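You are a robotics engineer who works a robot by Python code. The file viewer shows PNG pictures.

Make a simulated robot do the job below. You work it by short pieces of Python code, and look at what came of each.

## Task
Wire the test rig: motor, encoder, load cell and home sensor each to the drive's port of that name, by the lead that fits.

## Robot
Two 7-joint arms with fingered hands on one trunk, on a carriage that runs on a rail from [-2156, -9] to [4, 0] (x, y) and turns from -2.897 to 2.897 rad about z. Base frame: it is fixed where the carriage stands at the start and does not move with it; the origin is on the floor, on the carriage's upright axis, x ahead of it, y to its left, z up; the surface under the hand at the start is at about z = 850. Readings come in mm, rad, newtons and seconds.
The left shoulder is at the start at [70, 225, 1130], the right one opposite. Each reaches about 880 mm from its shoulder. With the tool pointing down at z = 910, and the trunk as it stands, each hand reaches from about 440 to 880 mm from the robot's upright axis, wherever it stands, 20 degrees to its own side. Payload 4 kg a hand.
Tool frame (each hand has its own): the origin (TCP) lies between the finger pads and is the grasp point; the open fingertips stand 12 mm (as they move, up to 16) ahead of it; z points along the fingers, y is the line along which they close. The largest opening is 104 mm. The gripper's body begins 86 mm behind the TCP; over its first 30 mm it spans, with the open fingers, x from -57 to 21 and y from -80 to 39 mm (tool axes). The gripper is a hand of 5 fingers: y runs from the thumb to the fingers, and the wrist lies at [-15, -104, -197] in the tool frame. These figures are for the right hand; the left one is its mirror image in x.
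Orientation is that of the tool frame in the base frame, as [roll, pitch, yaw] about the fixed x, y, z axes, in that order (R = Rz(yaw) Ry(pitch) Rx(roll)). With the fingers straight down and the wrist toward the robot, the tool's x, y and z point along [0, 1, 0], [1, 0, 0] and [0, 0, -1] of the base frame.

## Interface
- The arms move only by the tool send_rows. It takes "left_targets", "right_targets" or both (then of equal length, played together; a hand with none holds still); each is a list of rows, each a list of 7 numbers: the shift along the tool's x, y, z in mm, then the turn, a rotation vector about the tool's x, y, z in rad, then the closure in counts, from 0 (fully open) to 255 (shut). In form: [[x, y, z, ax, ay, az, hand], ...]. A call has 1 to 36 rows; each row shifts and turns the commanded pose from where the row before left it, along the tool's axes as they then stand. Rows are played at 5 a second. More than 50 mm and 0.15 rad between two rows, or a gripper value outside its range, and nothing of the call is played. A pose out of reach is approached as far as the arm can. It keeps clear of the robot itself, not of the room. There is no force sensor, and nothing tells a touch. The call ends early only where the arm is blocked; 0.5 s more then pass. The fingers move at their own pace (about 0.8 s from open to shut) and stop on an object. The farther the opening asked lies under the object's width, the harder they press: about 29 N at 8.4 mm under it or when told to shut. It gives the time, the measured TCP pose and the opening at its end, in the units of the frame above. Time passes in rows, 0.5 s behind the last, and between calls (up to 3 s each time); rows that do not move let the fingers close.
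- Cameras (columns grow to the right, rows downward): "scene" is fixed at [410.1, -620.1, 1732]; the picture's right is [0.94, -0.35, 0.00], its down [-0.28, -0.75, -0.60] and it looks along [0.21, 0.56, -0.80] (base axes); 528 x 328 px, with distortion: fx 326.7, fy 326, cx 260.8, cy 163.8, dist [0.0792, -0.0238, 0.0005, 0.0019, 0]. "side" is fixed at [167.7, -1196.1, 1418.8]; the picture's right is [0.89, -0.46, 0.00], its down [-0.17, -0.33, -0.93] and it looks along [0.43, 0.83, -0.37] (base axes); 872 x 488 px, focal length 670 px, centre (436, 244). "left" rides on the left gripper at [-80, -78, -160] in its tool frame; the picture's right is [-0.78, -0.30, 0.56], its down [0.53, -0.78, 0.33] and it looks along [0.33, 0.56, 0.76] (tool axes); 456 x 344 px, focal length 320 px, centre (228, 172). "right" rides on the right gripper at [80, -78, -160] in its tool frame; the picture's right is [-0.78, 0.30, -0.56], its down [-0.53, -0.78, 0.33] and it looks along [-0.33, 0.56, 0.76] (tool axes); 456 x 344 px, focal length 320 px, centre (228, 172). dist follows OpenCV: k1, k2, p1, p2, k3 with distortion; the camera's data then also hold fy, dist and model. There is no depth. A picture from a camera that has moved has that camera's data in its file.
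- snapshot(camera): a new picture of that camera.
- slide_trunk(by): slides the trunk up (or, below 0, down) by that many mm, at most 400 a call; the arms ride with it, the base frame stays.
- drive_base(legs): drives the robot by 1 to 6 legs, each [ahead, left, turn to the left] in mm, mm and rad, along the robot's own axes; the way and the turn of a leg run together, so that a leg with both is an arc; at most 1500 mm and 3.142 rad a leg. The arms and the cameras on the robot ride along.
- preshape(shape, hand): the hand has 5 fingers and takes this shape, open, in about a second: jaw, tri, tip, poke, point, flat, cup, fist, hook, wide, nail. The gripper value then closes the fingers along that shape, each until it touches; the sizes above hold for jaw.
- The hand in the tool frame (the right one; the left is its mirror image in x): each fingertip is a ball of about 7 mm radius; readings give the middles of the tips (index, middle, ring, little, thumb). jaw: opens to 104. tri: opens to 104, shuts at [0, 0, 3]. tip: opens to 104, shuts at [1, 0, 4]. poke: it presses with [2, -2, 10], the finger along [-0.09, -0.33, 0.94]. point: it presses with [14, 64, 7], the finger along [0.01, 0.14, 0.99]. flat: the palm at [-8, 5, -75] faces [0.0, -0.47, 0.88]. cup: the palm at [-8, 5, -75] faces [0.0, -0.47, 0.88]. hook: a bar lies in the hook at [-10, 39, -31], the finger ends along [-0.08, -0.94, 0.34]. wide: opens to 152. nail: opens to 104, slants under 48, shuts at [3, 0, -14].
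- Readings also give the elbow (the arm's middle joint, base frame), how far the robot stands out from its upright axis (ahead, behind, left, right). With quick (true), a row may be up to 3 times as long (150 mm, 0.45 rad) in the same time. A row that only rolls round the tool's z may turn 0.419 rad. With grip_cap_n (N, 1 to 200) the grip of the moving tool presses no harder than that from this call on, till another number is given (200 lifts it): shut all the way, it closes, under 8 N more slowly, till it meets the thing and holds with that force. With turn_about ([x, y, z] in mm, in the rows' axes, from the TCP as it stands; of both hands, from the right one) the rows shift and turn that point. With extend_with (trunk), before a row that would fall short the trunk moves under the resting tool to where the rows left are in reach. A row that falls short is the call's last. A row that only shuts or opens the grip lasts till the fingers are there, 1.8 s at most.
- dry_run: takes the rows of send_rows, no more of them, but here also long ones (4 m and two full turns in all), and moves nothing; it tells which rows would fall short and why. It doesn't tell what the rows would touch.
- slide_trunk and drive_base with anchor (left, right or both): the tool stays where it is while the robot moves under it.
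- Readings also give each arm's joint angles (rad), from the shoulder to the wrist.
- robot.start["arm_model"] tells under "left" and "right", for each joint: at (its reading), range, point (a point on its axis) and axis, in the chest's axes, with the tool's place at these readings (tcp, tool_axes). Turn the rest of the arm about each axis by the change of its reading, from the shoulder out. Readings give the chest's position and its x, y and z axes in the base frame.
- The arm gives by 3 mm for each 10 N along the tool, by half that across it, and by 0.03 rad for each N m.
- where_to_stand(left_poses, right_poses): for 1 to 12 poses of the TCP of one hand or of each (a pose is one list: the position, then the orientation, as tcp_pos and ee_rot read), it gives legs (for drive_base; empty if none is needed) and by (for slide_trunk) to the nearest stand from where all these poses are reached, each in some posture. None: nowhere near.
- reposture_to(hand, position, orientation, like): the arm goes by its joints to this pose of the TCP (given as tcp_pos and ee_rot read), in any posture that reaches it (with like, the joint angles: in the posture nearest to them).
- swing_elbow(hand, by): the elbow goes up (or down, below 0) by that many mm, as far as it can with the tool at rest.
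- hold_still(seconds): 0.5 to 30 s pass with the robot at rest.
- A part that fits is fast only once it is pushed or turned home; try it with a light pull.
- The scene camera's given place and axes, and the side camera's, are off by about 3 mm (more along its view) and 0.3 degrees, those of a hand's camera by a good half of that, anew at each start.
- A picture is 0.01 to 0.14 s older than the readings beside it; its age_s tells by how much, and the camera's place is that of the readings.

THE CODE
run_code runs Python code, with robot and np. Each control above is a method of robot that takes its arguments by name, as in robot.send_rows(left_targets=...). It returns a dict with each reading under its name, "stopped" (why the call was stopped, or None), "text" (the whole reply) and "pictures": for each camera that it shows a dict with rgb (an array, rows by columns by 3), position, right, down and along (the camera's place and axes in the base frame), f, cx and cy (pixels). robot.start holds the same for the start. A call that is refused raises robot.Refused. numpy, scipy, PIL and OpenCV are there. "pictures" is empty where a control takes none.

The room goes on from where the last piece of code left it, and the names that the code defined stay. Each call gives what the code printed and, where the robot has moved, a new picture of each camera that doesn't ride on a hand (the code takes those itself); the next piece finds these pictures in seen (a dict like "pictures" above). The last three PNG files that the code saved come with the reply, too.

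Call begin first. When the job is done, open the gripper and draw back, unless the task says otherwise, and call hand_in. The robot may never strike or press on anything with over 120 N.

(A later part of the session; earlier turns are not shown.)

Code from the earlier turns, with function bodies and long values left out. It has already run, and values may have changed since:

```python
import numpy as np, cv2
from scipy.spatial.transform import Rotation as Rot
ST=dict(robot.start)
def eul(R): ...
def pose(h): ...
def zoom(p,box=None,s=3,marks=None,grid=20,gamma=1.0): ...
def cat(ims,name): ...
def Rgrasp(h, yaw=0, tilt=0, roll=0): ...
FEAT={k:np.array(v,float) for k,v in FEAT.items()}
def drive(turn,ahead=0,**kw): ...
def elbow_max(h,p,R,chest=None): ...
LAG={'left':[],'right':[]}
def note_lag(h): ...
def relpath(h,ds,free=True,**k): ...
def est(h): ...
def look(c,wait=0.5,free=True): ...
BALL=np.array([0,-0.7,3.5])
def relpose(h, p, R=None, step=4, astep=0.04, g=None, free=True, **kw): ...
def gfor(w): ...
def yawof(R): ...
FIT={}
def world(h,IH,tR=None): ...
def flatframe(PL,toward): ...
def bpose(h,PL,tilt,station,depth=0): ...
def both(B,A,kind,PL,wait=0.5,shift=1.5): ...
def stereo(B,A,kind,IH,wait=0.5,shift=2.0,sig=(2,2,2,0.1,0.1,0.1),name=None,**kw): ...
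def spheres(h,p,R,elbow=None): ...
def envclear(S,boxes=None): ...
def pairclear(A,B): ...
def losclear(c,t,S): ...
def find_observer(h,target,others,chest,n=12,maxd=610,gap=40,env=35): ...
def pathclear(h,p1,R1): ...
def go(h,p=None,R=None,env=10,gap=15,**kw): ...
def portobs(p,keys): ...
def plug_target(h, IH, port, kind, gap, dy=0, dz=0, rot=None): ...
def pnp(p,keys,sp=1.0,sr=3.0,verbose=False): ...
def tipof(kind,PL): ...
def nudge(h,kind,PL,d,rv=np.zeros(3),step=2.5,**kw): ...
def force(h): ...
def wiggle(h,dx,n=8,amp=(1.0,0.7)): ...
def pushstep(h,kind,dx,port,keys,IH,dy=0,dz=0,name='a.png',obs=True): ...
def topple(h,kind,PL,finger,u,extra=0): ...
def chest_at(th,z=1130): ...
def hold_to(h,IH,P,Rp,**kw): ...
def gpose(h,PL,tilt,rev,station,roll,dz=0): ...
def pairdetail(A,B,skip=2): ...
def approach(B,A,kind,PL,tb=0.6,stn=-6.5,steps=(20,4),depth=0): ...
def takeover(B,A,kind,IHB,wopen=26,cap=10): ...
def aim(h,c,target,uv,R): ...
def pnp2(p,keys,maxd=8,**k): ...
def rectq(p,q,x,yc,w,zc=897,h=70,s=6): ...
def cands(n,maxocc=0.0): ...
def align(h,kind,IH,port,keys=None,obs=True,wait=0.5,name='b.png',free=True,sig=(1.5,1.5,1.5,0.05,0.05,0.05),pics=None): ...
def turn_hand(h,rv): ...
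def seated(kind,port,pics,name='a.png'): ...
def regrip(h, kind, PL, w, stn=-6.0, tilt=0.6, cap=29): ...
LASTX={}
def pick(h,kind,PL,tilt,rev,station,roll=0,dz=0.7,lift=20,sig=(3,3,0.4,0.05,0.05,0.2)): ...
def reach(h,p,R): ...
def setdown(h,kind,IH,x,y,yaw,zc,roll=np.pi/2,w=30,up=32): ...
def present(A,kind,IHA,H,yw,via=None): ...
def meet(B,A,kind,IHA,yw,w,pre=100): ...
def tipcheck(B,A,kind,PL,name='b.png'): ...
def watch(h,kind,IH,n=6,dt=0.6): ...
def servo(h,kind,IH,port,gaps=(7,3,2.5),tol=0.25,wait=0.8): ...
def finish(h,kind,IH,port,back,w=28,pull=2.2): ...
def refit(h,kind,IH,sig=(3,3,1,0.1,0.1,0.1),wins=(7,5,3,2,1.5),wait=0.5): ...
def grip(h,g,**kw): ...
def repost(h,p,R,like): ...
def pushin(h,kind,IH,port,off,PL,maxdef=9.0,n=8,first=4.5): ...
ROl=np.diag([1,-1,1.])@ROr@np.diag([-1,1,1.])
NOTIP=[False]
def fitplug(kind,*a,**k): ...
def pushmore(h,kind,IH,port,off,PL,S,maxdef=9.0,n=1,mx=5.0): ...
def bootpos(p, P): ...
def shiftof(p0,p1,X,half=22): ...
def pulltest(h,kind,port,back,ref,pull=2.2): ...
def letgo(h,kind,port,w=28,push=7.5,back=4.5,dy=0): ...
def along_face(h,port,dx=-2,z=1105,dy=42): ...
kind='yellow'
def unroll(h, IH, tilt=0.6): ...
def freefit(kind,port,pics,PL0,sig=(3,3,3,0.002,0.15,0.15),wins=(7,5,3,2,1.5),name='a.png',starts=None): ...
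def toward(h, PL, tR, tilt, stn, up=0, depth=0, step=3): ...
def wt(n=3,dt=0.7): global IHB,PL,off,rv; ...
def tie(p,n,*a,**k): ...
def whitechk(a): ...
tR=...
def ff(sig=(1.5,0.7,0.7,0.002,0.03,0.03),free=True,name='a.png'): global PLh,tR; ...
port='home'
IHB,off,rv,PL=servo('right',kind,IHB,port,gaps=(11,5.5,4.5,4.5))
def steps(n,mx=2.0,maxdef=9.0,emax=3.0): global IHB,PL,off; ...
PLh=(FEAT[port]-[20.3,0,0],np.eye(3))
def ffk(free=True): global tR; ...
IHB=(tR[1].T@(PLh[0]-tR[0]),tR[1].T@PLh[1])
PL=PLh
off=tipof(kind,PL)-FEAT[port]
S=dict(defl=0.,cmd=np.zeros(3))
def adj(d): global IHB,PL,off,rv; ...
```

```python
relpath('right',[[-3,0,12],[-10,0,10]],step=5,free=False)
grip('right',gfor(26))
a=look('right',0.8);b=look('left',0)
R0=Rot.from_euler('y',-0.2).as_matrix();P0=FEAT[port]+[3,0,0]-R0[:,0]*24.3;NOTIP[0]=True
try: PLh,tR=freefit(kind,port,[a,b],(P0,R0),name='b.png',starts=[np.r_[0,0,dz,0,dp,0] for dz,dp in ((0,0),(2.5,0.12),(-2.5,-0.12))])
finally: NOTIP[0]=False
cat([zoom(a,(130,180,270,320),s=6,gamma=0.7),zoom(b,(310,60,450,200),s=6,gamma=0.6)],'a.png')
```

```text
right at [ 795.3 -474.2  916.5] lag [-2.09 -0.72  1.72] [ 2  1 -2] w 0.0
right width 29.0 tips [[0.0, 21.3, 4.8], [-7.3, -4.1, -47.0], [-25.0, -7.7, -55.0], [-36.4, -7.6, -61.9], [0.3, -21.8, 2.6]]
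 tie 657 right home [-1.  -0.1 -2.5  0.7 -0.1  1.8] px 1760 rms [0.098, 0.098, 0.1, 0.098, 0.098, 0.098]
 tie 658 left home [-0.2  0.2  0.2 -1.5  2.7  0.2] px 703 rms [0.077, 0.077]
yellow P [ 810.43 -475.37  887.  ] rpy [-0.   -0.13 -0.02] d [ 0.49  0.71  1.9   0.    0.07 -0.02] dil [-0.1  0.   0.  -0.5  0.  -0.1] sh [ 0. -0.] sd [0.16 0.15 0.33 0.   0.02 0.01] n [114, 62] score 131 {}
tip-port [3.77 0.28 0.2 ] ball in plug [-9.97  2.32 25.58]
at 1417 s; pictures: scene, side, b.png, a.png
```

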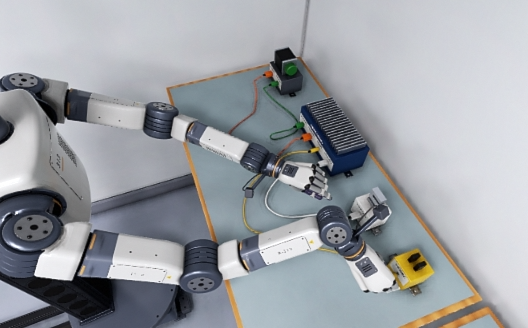

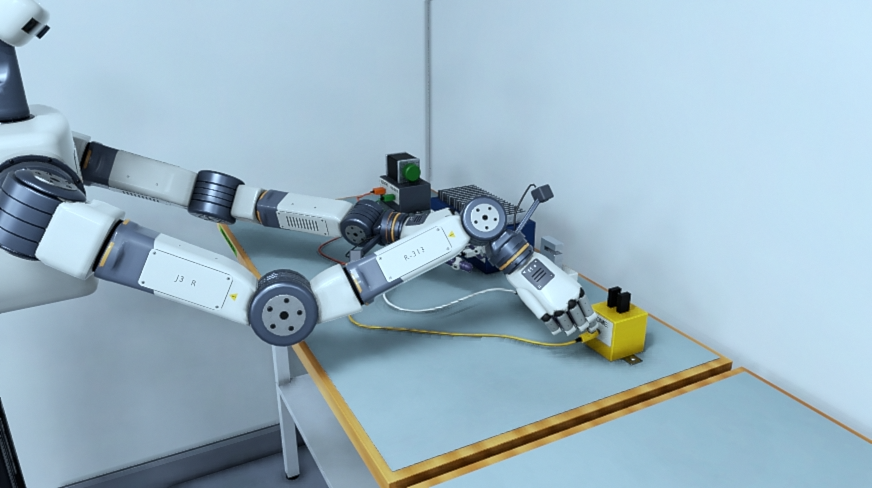

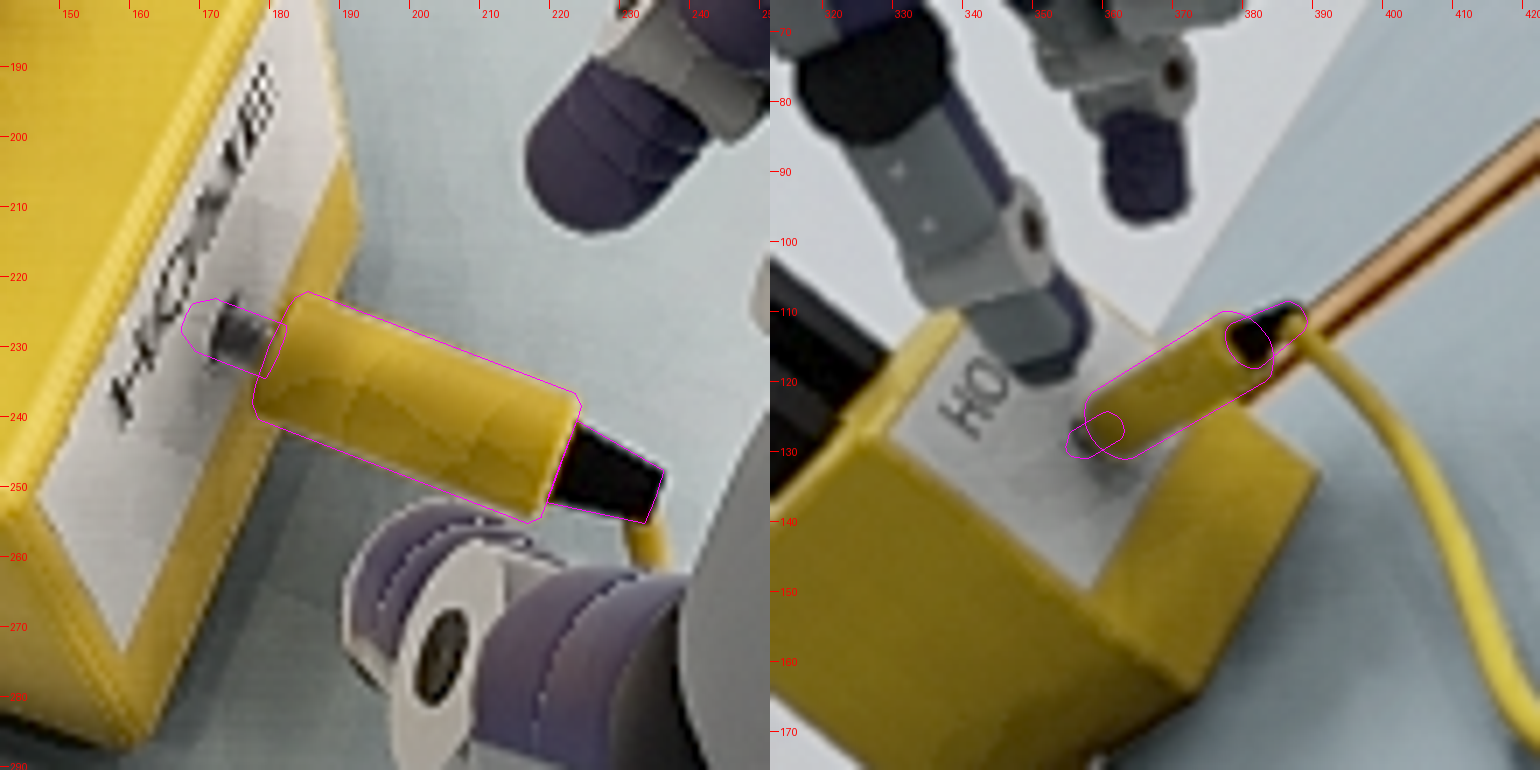

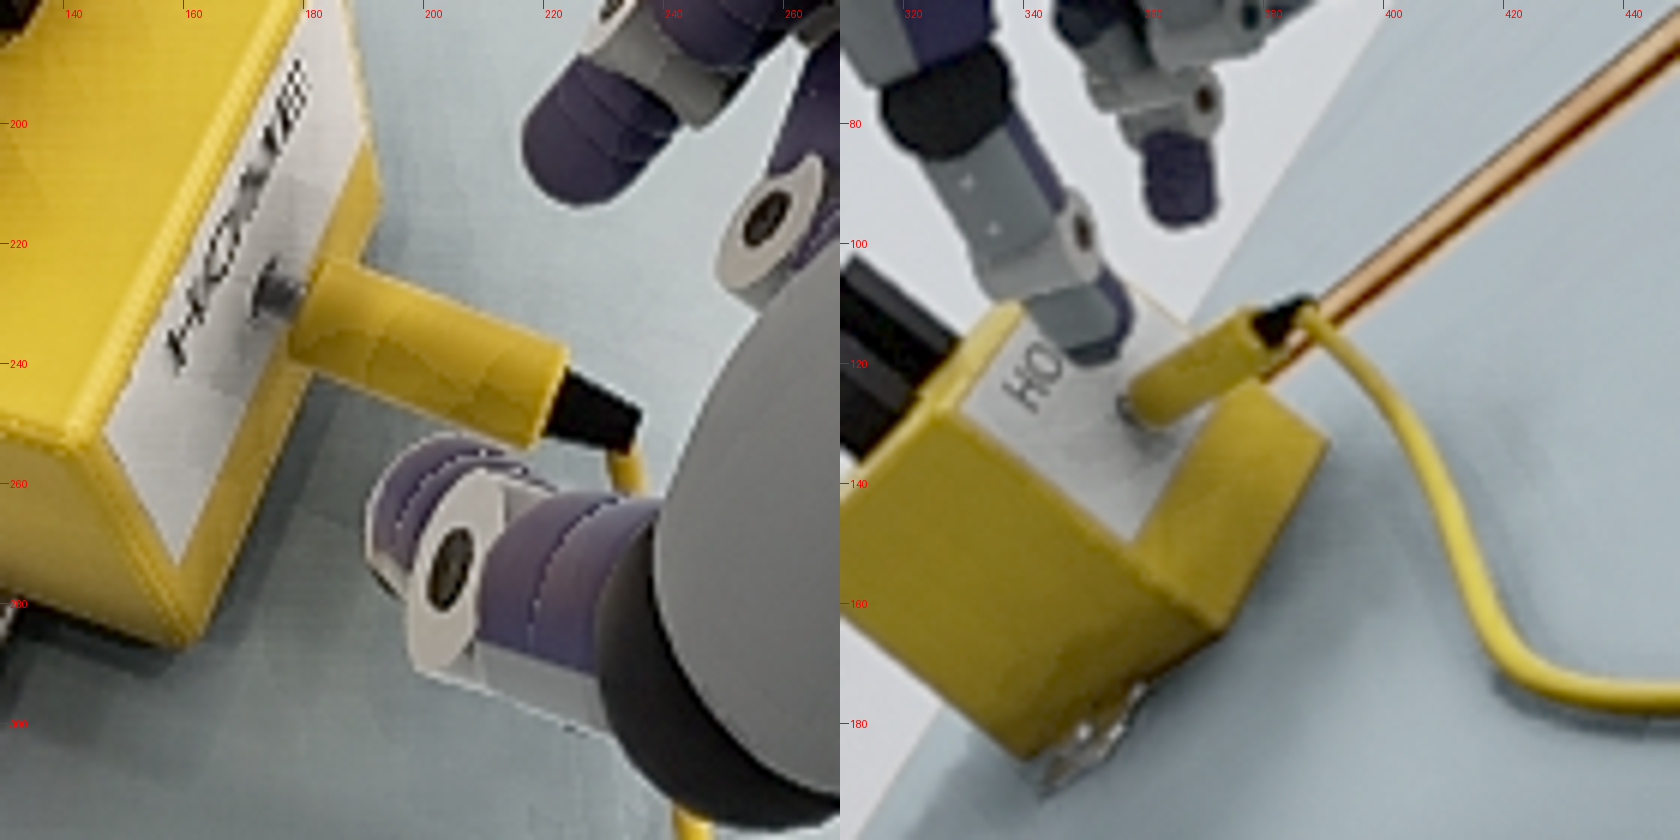

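```python
pO,RO2=aim('left',(535,-170,955),FEAT[port],(361,130),ROl)
go('left',pO,RO2,step=8)
drive(0.16-ST['robot x, y, heading'][2],anchor='both')
LAG['right']=[];LAG['left']=[];note_lag('right');note_lag('left');LASTX.clear()
print(elbow_max('left',*pose('left')),elbow_max('right',FEAT[port]+[-22+9,-2,2],Rgrasp('right',0,0.43)))
ff(sig=(1.5,1.5,1.5,0.002,0.05,0.05),name='b.png');PLk=(PLh[0].copy(),PLh[1].copy())
for up in (8,-1.8):
    p,R=toward('right',PLk,tR,0.42,-7,up);relpose('right',p+[0,-1.5,0],R,step=2.5);ffk()
ff(sig=(0.5,0.5,0.5,0.002,0.02,0.02))
```

```text
left at [ 720.2 -233.3  944. ] err [ 0.98 -0.59  1.72] [-4  4  1] w 23.7 elb [340.1, 150.3, 954.7]
base [0.1, 4.9, 0.125] chest [-1.4, 0.6, 1127.3] L [721.2, -233.7, 943.8] [334.8, 148.4, 980.3] R [795.5, -474.5, 916.4] [373.9, -325.1, 958.5]
(np.float64(161.706458416039), np.float64(629.7162288365331)) (np.float64(-233.50267640076487), np.float64(648.3441674508116))
 tie 659 right home [-0.   0.3 -1.9  1.8 -0.   0.1] px 1715 rms [0.093, 0.093, 0.093, 0.093, 0.093, 0.093]
 tie 660 left home [-0.7 -0.2 -0.4 -0.7  3.4 -1.9] px 719 rms [0.086, 0.086, 0.086, 0.086, 0.086, 0.086]
yellow P [ 810.45 -475.4   886.94] rpy [-0.   -0.13 -0.02] d [ 0.01 -0.03 -0.06  0.   -0.   -0.  ] dil [-0.  -0.   0.  -0.5 -0.  -0.1] sh [0. 0.] sd [0.16 0.15 0.33 0.   0.02 0.01] n [112, 63] score 132 {}
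tip-port [3.78 0.24 0.15] ball in plug [-9.95  1.97 25.53]
gap 5.32
env 16.5 pair 75.3 ok
right at [ 800.6 -477.2  898.9] dlag [-0.07  0.83 -0.05] [-2  5  1] w 29.3
 tie 661 right home [-0.2 -0.2 -2.1  2.5  1.   0.5] px 1617 rms [0.125, 0.125, 0.126, 0.125, 0.125, 0.125]
yellow P [ 810.41 -475.28  886.94] rpy [-0.   -0.13 -0.01] d [-0.04  0.12  0.   -0.    0.    0.  ] dil [-0.2  0.   0. ] sh [] sd [0.16 0.08 0.01 0.   0.   0.01] n [124] score 89 {}
ball in plug [-7.48 -1.67  7.68] by readings [ 800.5  -477.7   898.88] [ 800.18 -477.58  896.58]
env 14.9 pair 70.4 ok
right at [ 802.  -477.7  889.9] dlag [-0.21 -0.14  0.37] [-4 -4 -1] w 29.3
 tie 662 right home [-0.4 -0.1 -1.7  2.8 -0.9  3.7] px 1789 rms [0.129, 0.129, 0.13, 0.129, 0.129, 0.129]
yellow P [ 810.4  -475.18  886.94] rpy [-0.   -0.13 -0.01] d [-0.05  0.22  0.   -0.    0.    0.01] dil [-0.2  0.   0.1] sh [] sd [0.12 0.07 0.01 0.   0.   0.01] n [133] score 103 {}
ball in plug [-6.68 -1.45 -1.49] by readings [ 802.08 -477.58  889.53] [ 802.14 -477.39  887.58]
 tie 663 right home [-0.3 -0.2 -1.8  2.8 -0.6  3.2] px 1787 rms [0.129, 0.129, 0.13, 0.129, 0.129, 0.129]
 tie 664 left home [-0.9  0.1 -0.3  0.8  1.7 -2.2] px 621 rms [0.103, 0.103, 0.103, 0.103, 0.103, 0.103]
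yellow P [ 810.41 -475.24  886.8 ] rpy [-0.   -0.12 -0.01] d [-0.04  0.16 -0.14 -0.    0.    0.  ] dil [-0.2  0.   0.1 -0.3 -0.  -0.1] sh [0. 0.] sd [0.13 0.15 0.34 0.   0.02 0.01] n [136, 32] score 125 {}
tip-port [ 3.75  0.5  -0.1 ] ball in plug [-6.67 -1.39 -1.5 ]
gap 5.35
at 1426 s; pictures: scene, side, b.png, a.png
```

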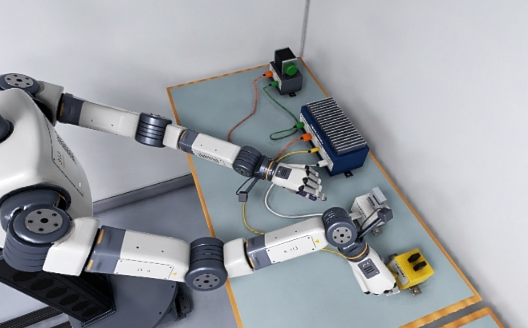

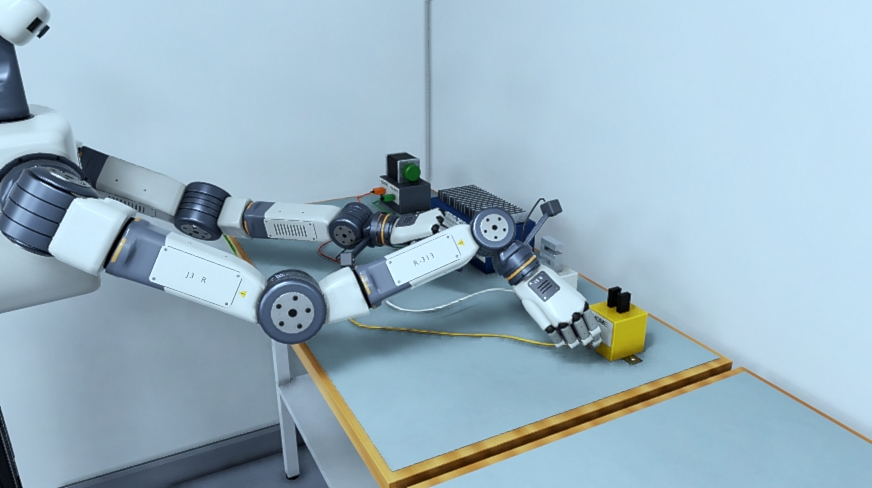

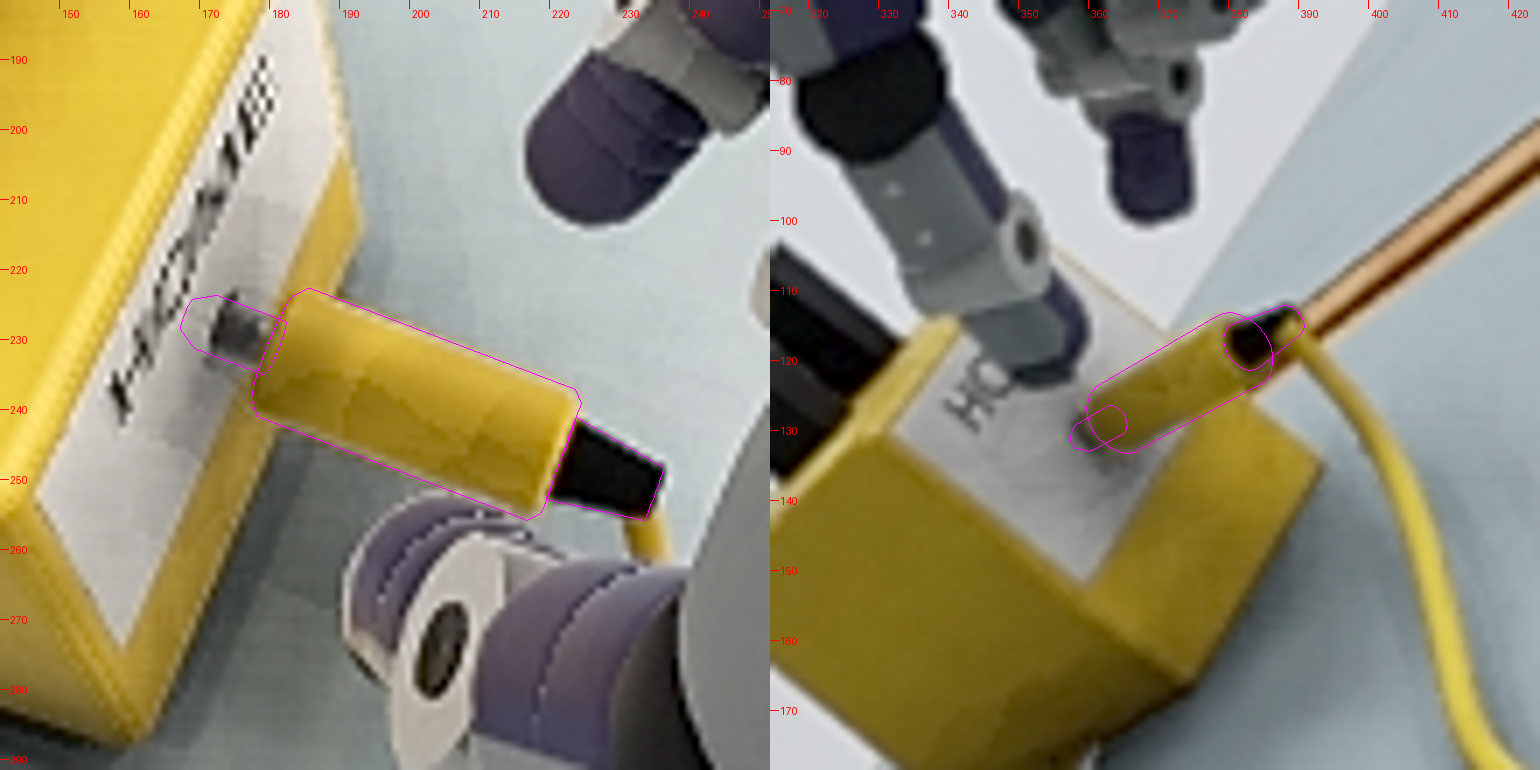

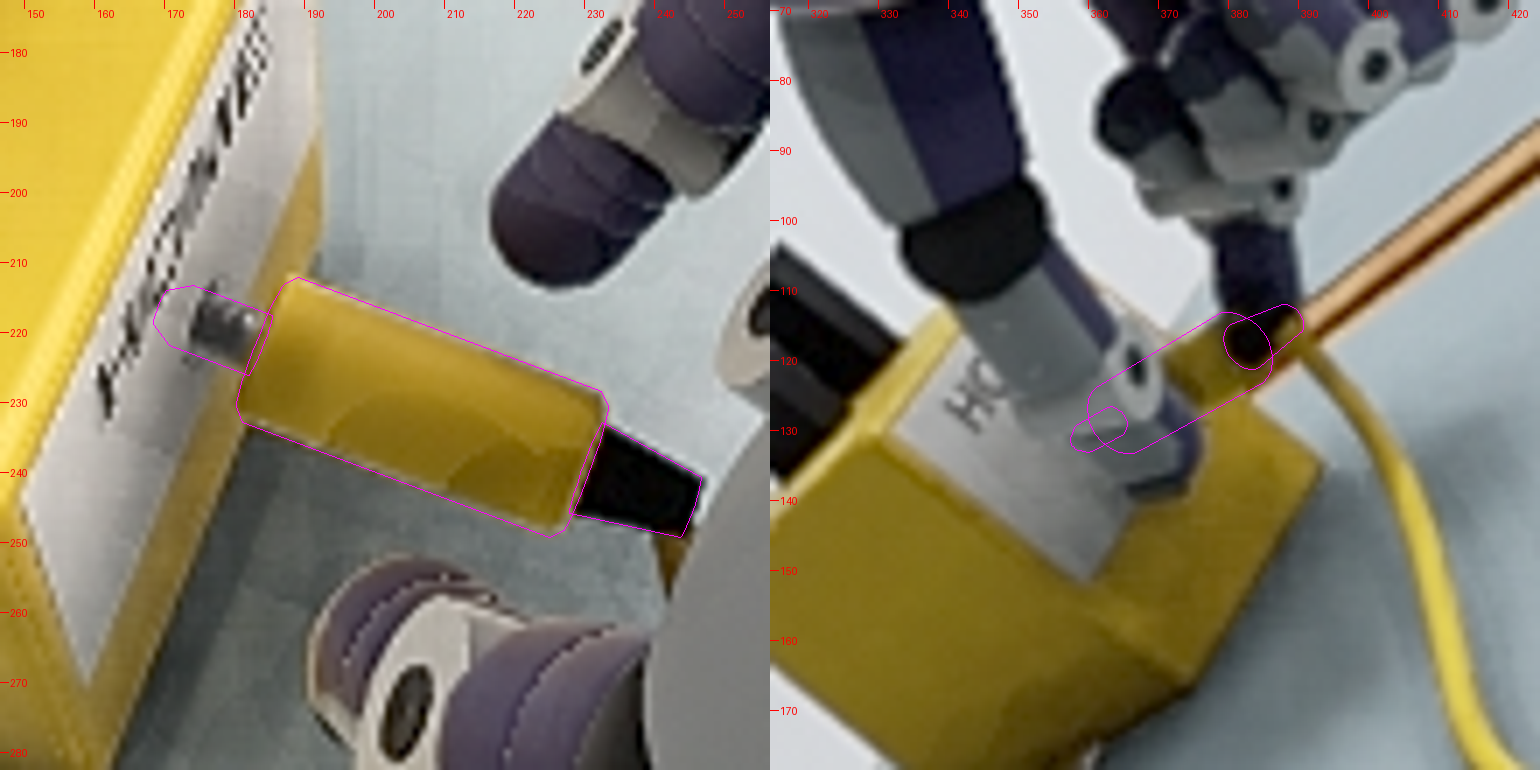

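```python
relpath('right',[[0,0.9,-0.4]],step=1)
grip('right',255,grip_cap_n=16)
ff(sig=(1,1,0.7,0.002,0.04,0.06),free=False,name='b.png');print(np.array(ST['right_fingertips'])[[0,4]].tolist(),ST['right_width'])
if FIT['score']>55:
    ang=-eul(PLh[1])[1]
    t,R=est('right');tip=t+(tipof(kind,PLh)-tR[0])
    E=Rot.from_euler('y',ang).as_matrix();E2=Rot.from_euler('y',min(ang,0.09)).as_matrix();G=t+R@BALL
    R2=E2@R;relpose('right',tip+E@(G-tip)-R2@BALL+[0.8,0,0],R2,step=1,astep=0.02,free=False)
    PLh=(FEAT[port]-[20.3,0,0],np.eye(3))
    ff(sig=(1.5,1.5,1,0.002,0.04,0.06),free=False);print(np.array(ST['right_fingertips'])[[0,4]].tolist(),ST['right_width'],force('right'),eul(est('right')[1]))
```

```text
right at [ 802.  -477.5  889.7] lag [-0.52 -0.56 -0.07] [-6 -2 -1] w 29.3
right width 8.5 tips [[0.9, 8.3, 3.7], [-8.1, -3.8, -52.6], [-23.2, -7.0, -60.8], [-35.6, -8.5, -66.5], [0.7, -14.0, 1.3]]
 settled 8.5
 tie 665 right home [-0.6  0.5 -1.1  4.1 -0.2  4.8] px 1827 rms [0.122, 0.122, 0.123, 0.123, 0.123, 0.123]
 tie 666 left home [-0.7 -0.3 -0.3 -1.2  3.3 -1.9] px 626 rms [0.108, 0.108, 0.108, 0.108, 0.108, 0.108]
yellow P [ 810.48 -475.21  887.  ] rpy [-0.   -0.11 -0.02] d [ 0.08  0.03  0.19 -0.    0.02 -0.01] dil [-0.1 -0.  -0.   0.3 -0.  -0.2] sh [ 0.  -0.1] sd [0.13 0.2  0.46 0.   0.03 0.01] n [102, 38] score 104 {}
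tip-port [ 3.87  0.31 -0.27] ball in plug [-6.73 -1.49 -2.71]
gap 5.28
[[0.9, 8.3, 3.7], [0.7, -14.0, 1.3]] 8.5
right at [ 801.8 -476.6  891.2] dlag [-0.8   0.18 -1.48] [ 0 -3 -2] w 8.5
 tie 667 right home [-0.6 -0.2 -1.7 -0.2 -5.6  5.3] px 1078 rms [0.123, 0.123, 0.123, 0.123, 0.123, 0.123]
 tie 668 left home [-0.2 -0.9 -0.4 -1.5  2.5 -2.3] px 616 rms [0.124, 0.124, 0.124, 0.124, 0.124, 0.124]
yellow P [ 810.59 -474.7   889.9 ] rpy [ 0.   -0.02 -0.03] d [ 0.12  1.38 -0.03 -0.   -0.02 -0.02] dil [-0.3 -0.  -0.3 -0.   0.  -0.1] sh [ 0.  -0.1] sd [0.15 0.23 0.5  0.   0.03 0.02] n [104, 32] score 94 {}
tip-port [4.11 0.79 0.47] ball in plug [-6.43 -1.52 -3.19]
gap 5.18
[[0.9, 8.3, 3.7], [-0.7, -12.7, 2.6]] 8.5 [-6.51  1.92 -6.2 ] [ 3.13 -0.46 -0.02]
at 1432 s; pictures: scene, side, b.png, a.png
```

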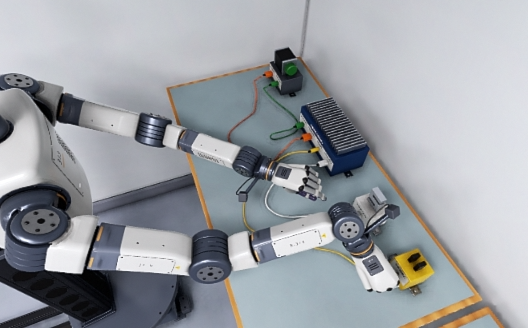

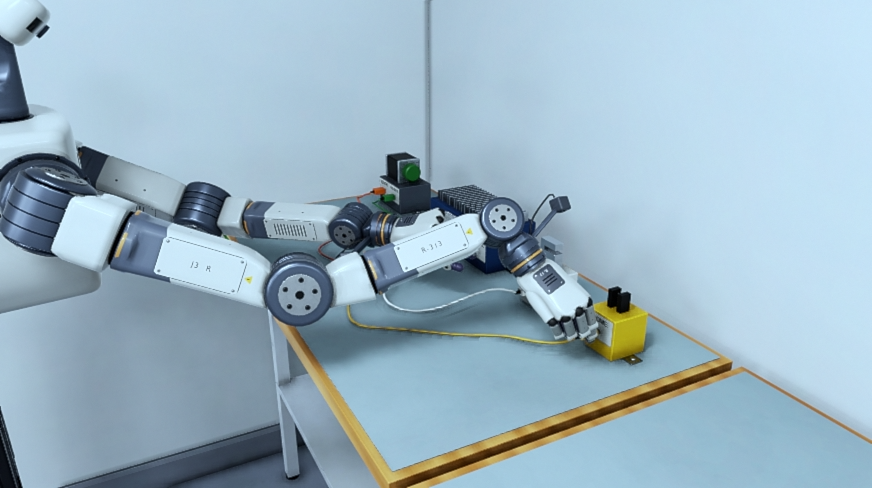

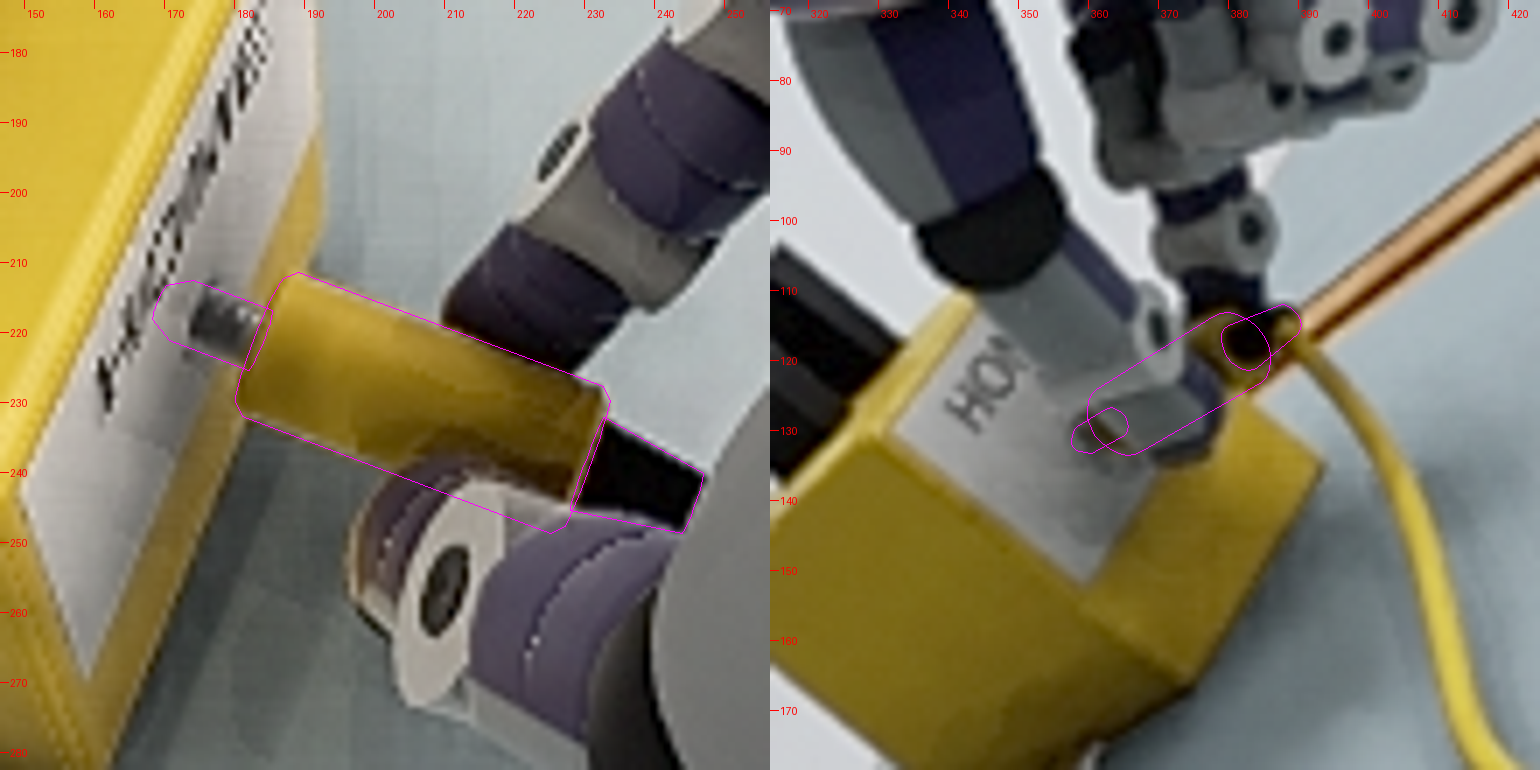

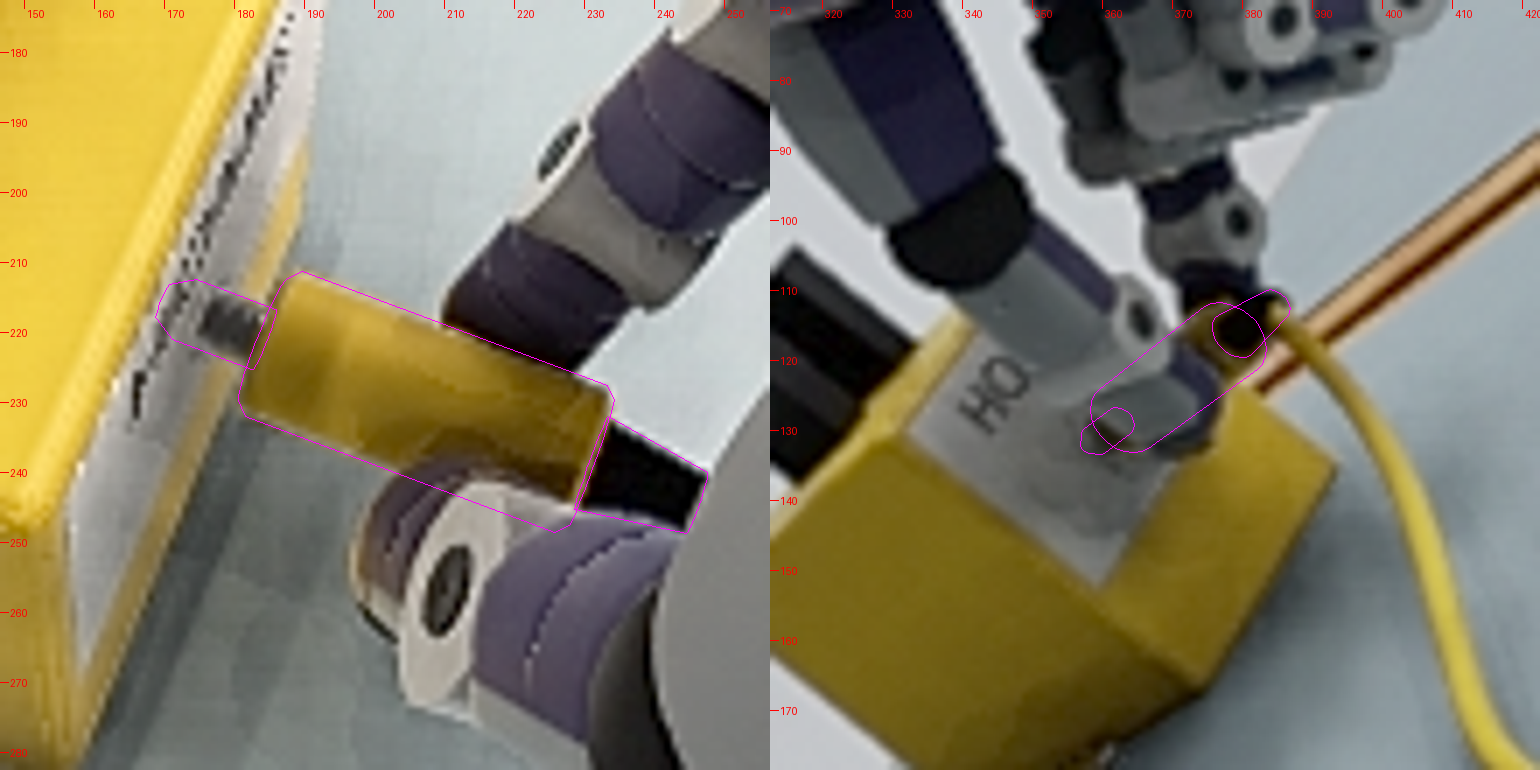

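```python
IHB=(tR[1].T@(PLh[0]-tR[0]),tR[1].T@PLh[1]);PL=PLh;off=tipof(kind,PL)-FEAT[port];S=dict(defl=0.8,cmd=np.zeros(3))
adj(np.array([2.5,-0.2,-0.2]))
if FIT['score']>55 and np.abs(rv[1:]).max()<0.09:
    e=(PL[0]-PL[1][:,0]*12-FEAT[port]);print('tail',e)
    adj(np.array([2.2,float(np.clip(-0.7*(e[1]-0.4),-1.2,1.2))+0.2,float(np.clip(-0.6*e[2],-1,1))-0.2]))
```

```text
right at [ 802.8 -479.5  892.5] lag [-2.81 -2.36 -0.61] [-5 -2 -6] w 8.5
 tie 669 right home [-0.8  0.9 -1.7  1.5 -5.3  7.7] px 1018 rms [0.122, 0.122, 0.122, 0.122, 0.122, 0.122]
 tie 670 left home [ 0.1 -1.3 -0.2 -1.9  2.3 -2.6] px 687 rms [0.126, 0.126, 0.126, 0.126, 0.126, 0.126]
yellow P [ 810.79 -475.97  891.09] rpy [ 0.   -0.03  0.03] d [-0.77  0.3   0.19 -0.   -0.01  0.06] dil [-0.5  0.  -0.2  0.2  0.  -0.2] sh [ 0.  -0.1] sd [0.15 0.23 0.5  0.   0.03 0.02] n [105, 36] score 101 {}
TIP-PORT [4.31 0.89 1.86] plug rot mrad [  1. -29.  32.] ball in plug [-5.78 -1.47 -3.34]
== in 4.31 defl 3.1 force [-14. -16.  -3.] [[0.9, 8.3, 3.7], [-1.5, -12.9, 2.4]] 8.2
tail [-31.96  -0.27   0.82]
right at [ 803.6 -477.7  891.8] lag [-4.21 -1.23 -0.62] [-5 -1 -7] w 8.0
 tie 671 right home [-1.5 -0.1 -1.9  0.2 -5.4  8. ] px 1034 rms [0.122, 0.121, 0.122, 0.121, 0.121, 0.121]
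 tie 672 left home [-0.3 -1.1 -0.3 -2.3  2.1 -2.5] px 607 rms [0.122, 0.122, 0.122, 0.122, 0.122, 0.122]
yellow P [ 810.85 -475.44  890.06] rpy [-0.   -0.05  0.02] d [-0.05  0.01 -0.04 -0.   -0.02 -0.01] dil [-0.3 -0.  -0.2  0.  -0.  -0.2] sh [ 0.  -0.1] sd [0.16 0.23 0.51 0.   0.03 0.02] n [102, 34] score 95 {}
TIP-PORT [4.36 1.06 1.29] plug rot mrad [ -1. -47.  17.] ball in plug [-5.77 -1.56 -3.19]
== in 4.36 defl 5.3 force [-22.  -9.  -5.] [[0.9, 8.3, 3.7], [-1.5, -12.9, 2.4]] 8.0
at 1436 s; pictures: scene, side, a.png
```

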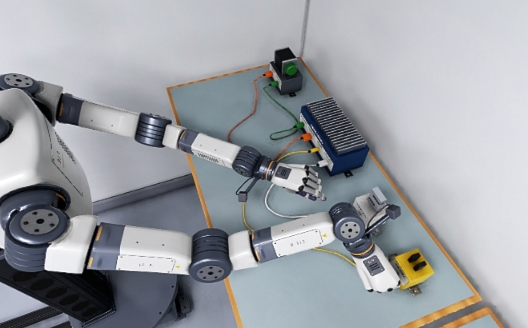

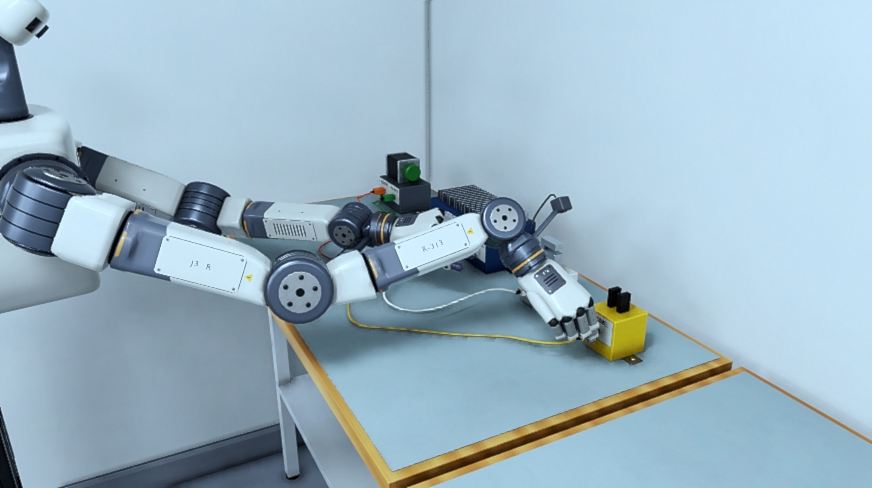

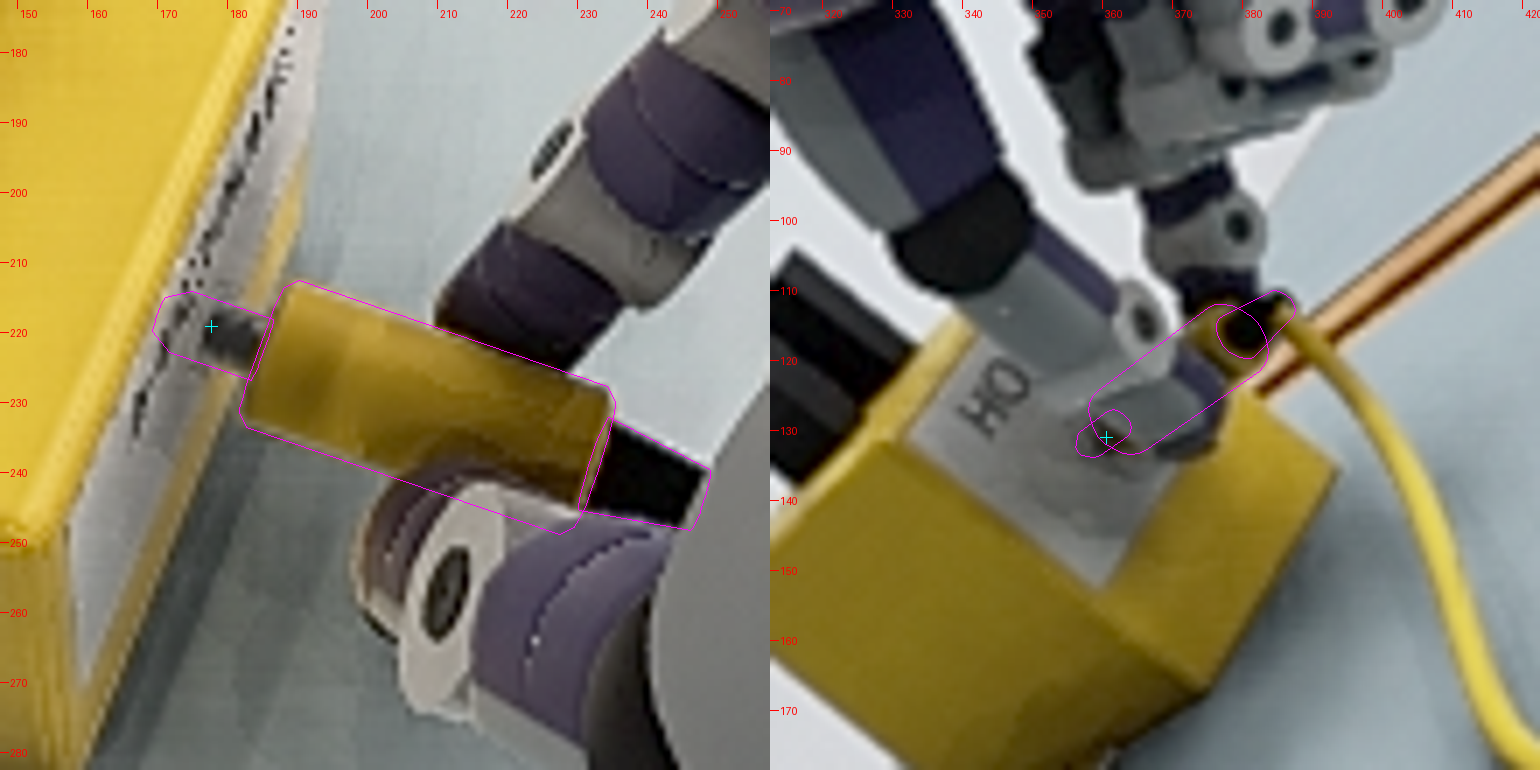

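```python
relpath('right',[[0.5,0.5,0.8],[0,0.7,0],[0,0,-1.2],[0,-1.4,0],[0,0,1.4],[0,0.7,0],[0,0,-0.4]],step=0.8,free=False);S['cmd']=S['cmd']+[0.5,0.5,0.6];S['defl']+=0.5
adj(np.array([0.8,0,0]))
```

```text
right at [ 804.4 -476.3  892.9] lag [-3.91 -0.33 -0.12] [-4  2 -7] w 8.0
right at [ 804.5 -476.2  893.2] lag [-4.61 -0.23  0.18] [-4  2 -8] w 8.0
 tie 673 right home [-1.5 -0.4 -2.7  0.  -7.3  8.2] px 927 rms [0.12, 0.12, 0.121, 0.12, 0.12, 0.12]
 tie 674 left home [-0.  -1.3 -0.  -2.2  2.  -2.6] px 577 rms [0.123, 0.123, 0.123, 0.123, 0.123, 0.123]
yellow P [ 812.19 -474.31  891.4 ] rpy [-0.   -0.04 -0.03] d [ 0.1  -0.04  0.57 -0.    0.   -0.04] dil [-0.3 -0.  -0.1 -0.1 -0.  -0.2] sh [ 0.  -0.1] sd [0.15 0.23 0.5  0.   0.03 0.02] n [95, 32] score 93 {}
TIP-PORT [5.7  1.15 2.51] plug rot mrad [ -1. -42. -26.] ball in plug [-5.82 -1.76 -3.78]
== in 5.7 defl 5.2 force [-24.  -3.  -2.] [[0.9, 8.3, 3.7], [0.7, -12.9, 1.6]] 8.0
at 1440 s; pictures: scene, side, a.png
```

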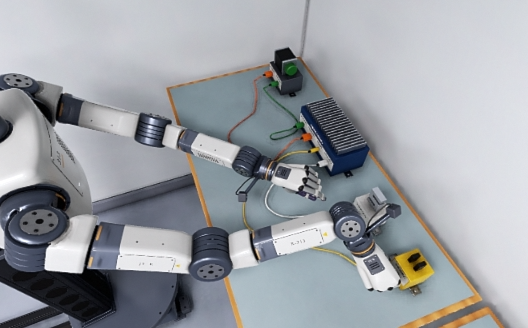

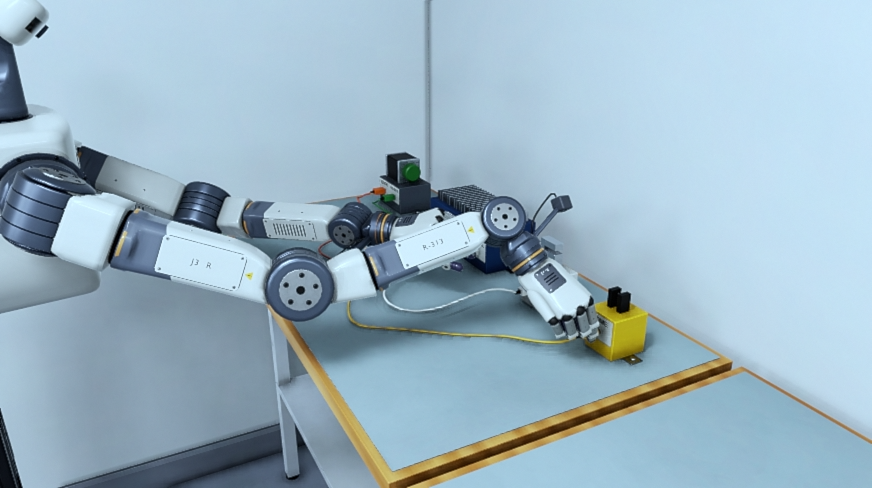

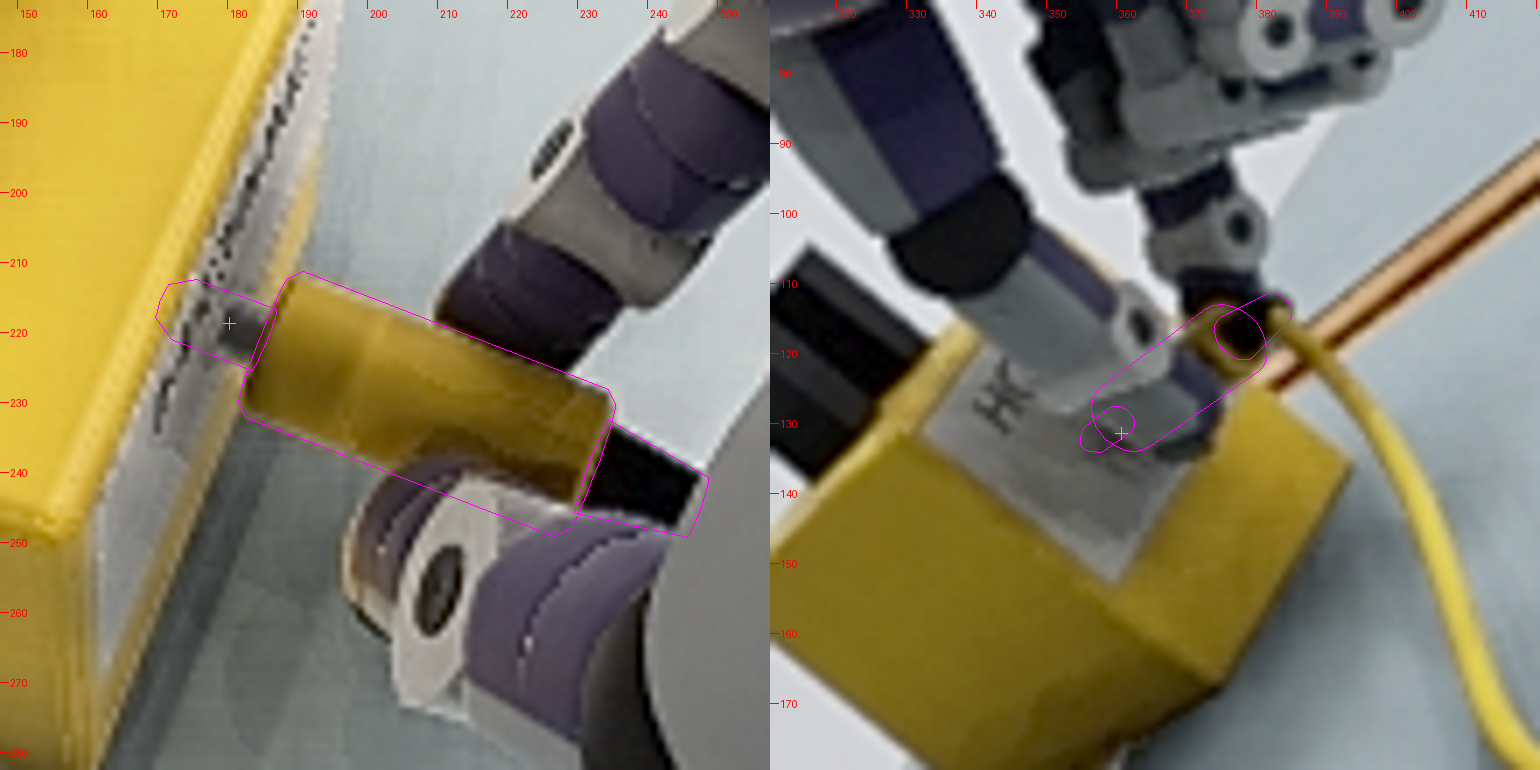

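```python
def wig(d,a_=0.7):
    relpath('right',[np.array(d)/2,[0,a_,0],[0,-a_,-a_],[0,-a_,a_],[0,a_,a_],[0,0,-a_]],step=0.8,free=False);S['cmd']=S['cmd']+np.array(d)/2;S['defl']+=d[0]/2
    adj(np.array(d)/2)
wig([1.8,-0.3,-0.3])
e=IHB[1].T@(BALL-IHB[0])
if FIT['score']>55 and off[0]<8.8 and e[2]>-5 and np.abs(rv[1:]).max()<0.1: wig([1.6,0,-0.2])
```

```text
right at [ 805.1 -477.3  893.6] lag [-4.91 -1.18  0.73] [-5  0 -5] w 8.0
right at [ 805.8 -478.3  891.4] lag [-5.11 -2.03 -1.32] [-5  2 -4] w 8.0
 tie 675 right home [-0.9  0.2 -1.8  0.7 -7.2  7.1] px 859 rms [0.122, 0.123, 0.123, 0.122, 0.123, 0.122]
 tie 676 left home [ 0.2 -1.3 -0.2 -2.5  2.3 -2.3] px 571 rms [0.149, 0.149, 0.149, 0.149, 0.149, 0.149]
yellow P [ 814.61 -475.42  891.29] rpy [-0.   -0.04  0.03] d [ 0.59  0.33  0.85 -0.    0.01  0.05] dil [-0.4 -0.  -0.3 -0.  -0.  -0.1] sh [ 0.  -0.1] sd [0.15 0.23 0.51 0.   0.03 0.02] n [106, 33] score 97 {}
TIP-PORT [8.12 1.27 2.2 ] plug rot mrad [ -2. -35.  25.] ball in plug [-6.5  -1.79 -4.65]
== in 8.12 defl 4.6 force [-29. -15.  -9.] [[1.4, 10.2, 4.6], [1.1, -13.0, 1.9]] 8.0
right at [ 807.7 -476.7  891.9] lag [-4.01 -0.43 -0.72] [-4  0 -4] w 6.7
right at [ 808.1 -476.8  891.8] lag [-4.41 -0.53 -0.72] [-4  2 -5] w 6.9
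 tie 677 right home [-1.4 -1.1 -1.7 -0.9 -6.9  9.9] px 713 rms [0.135, 0.135, 0.136, 0.134, 0.134, 0.134]
 tie 678 left home [ 0.  -1.2  0.  -1.8  1.4 -2.6] px 468 rms [0.151, 0.151, 0.151, 0.151, 0.151, 0.151]
yellow P [ 816.49 -475.71  891.42] rpy [-0.   -0.06  0.02] d [-0.07 -0.26 -0.5   0.   -0.03 -0.  ] dil [-0.5 -0.  -0.1  0.1  0.  -0.2] sh [ 0.  -0.1] sd [0.15 0.21 0.46 0.   0.03 0.02] n [98, 33] score 96 {}
TIP-PORT [9.98 0.96 2.94] plug rot mrad [ -2. -60.  24.] ball in plug [-6.5  -1.55 -3.99]
== in 9.98 defl 4.3 force [-24.  -5.  -6.] [[1.4, 10.2, 4.6], [1.0, -12.6, 3.2]] 6.9
at 1448 s; pictures: scene, side, a.png
```

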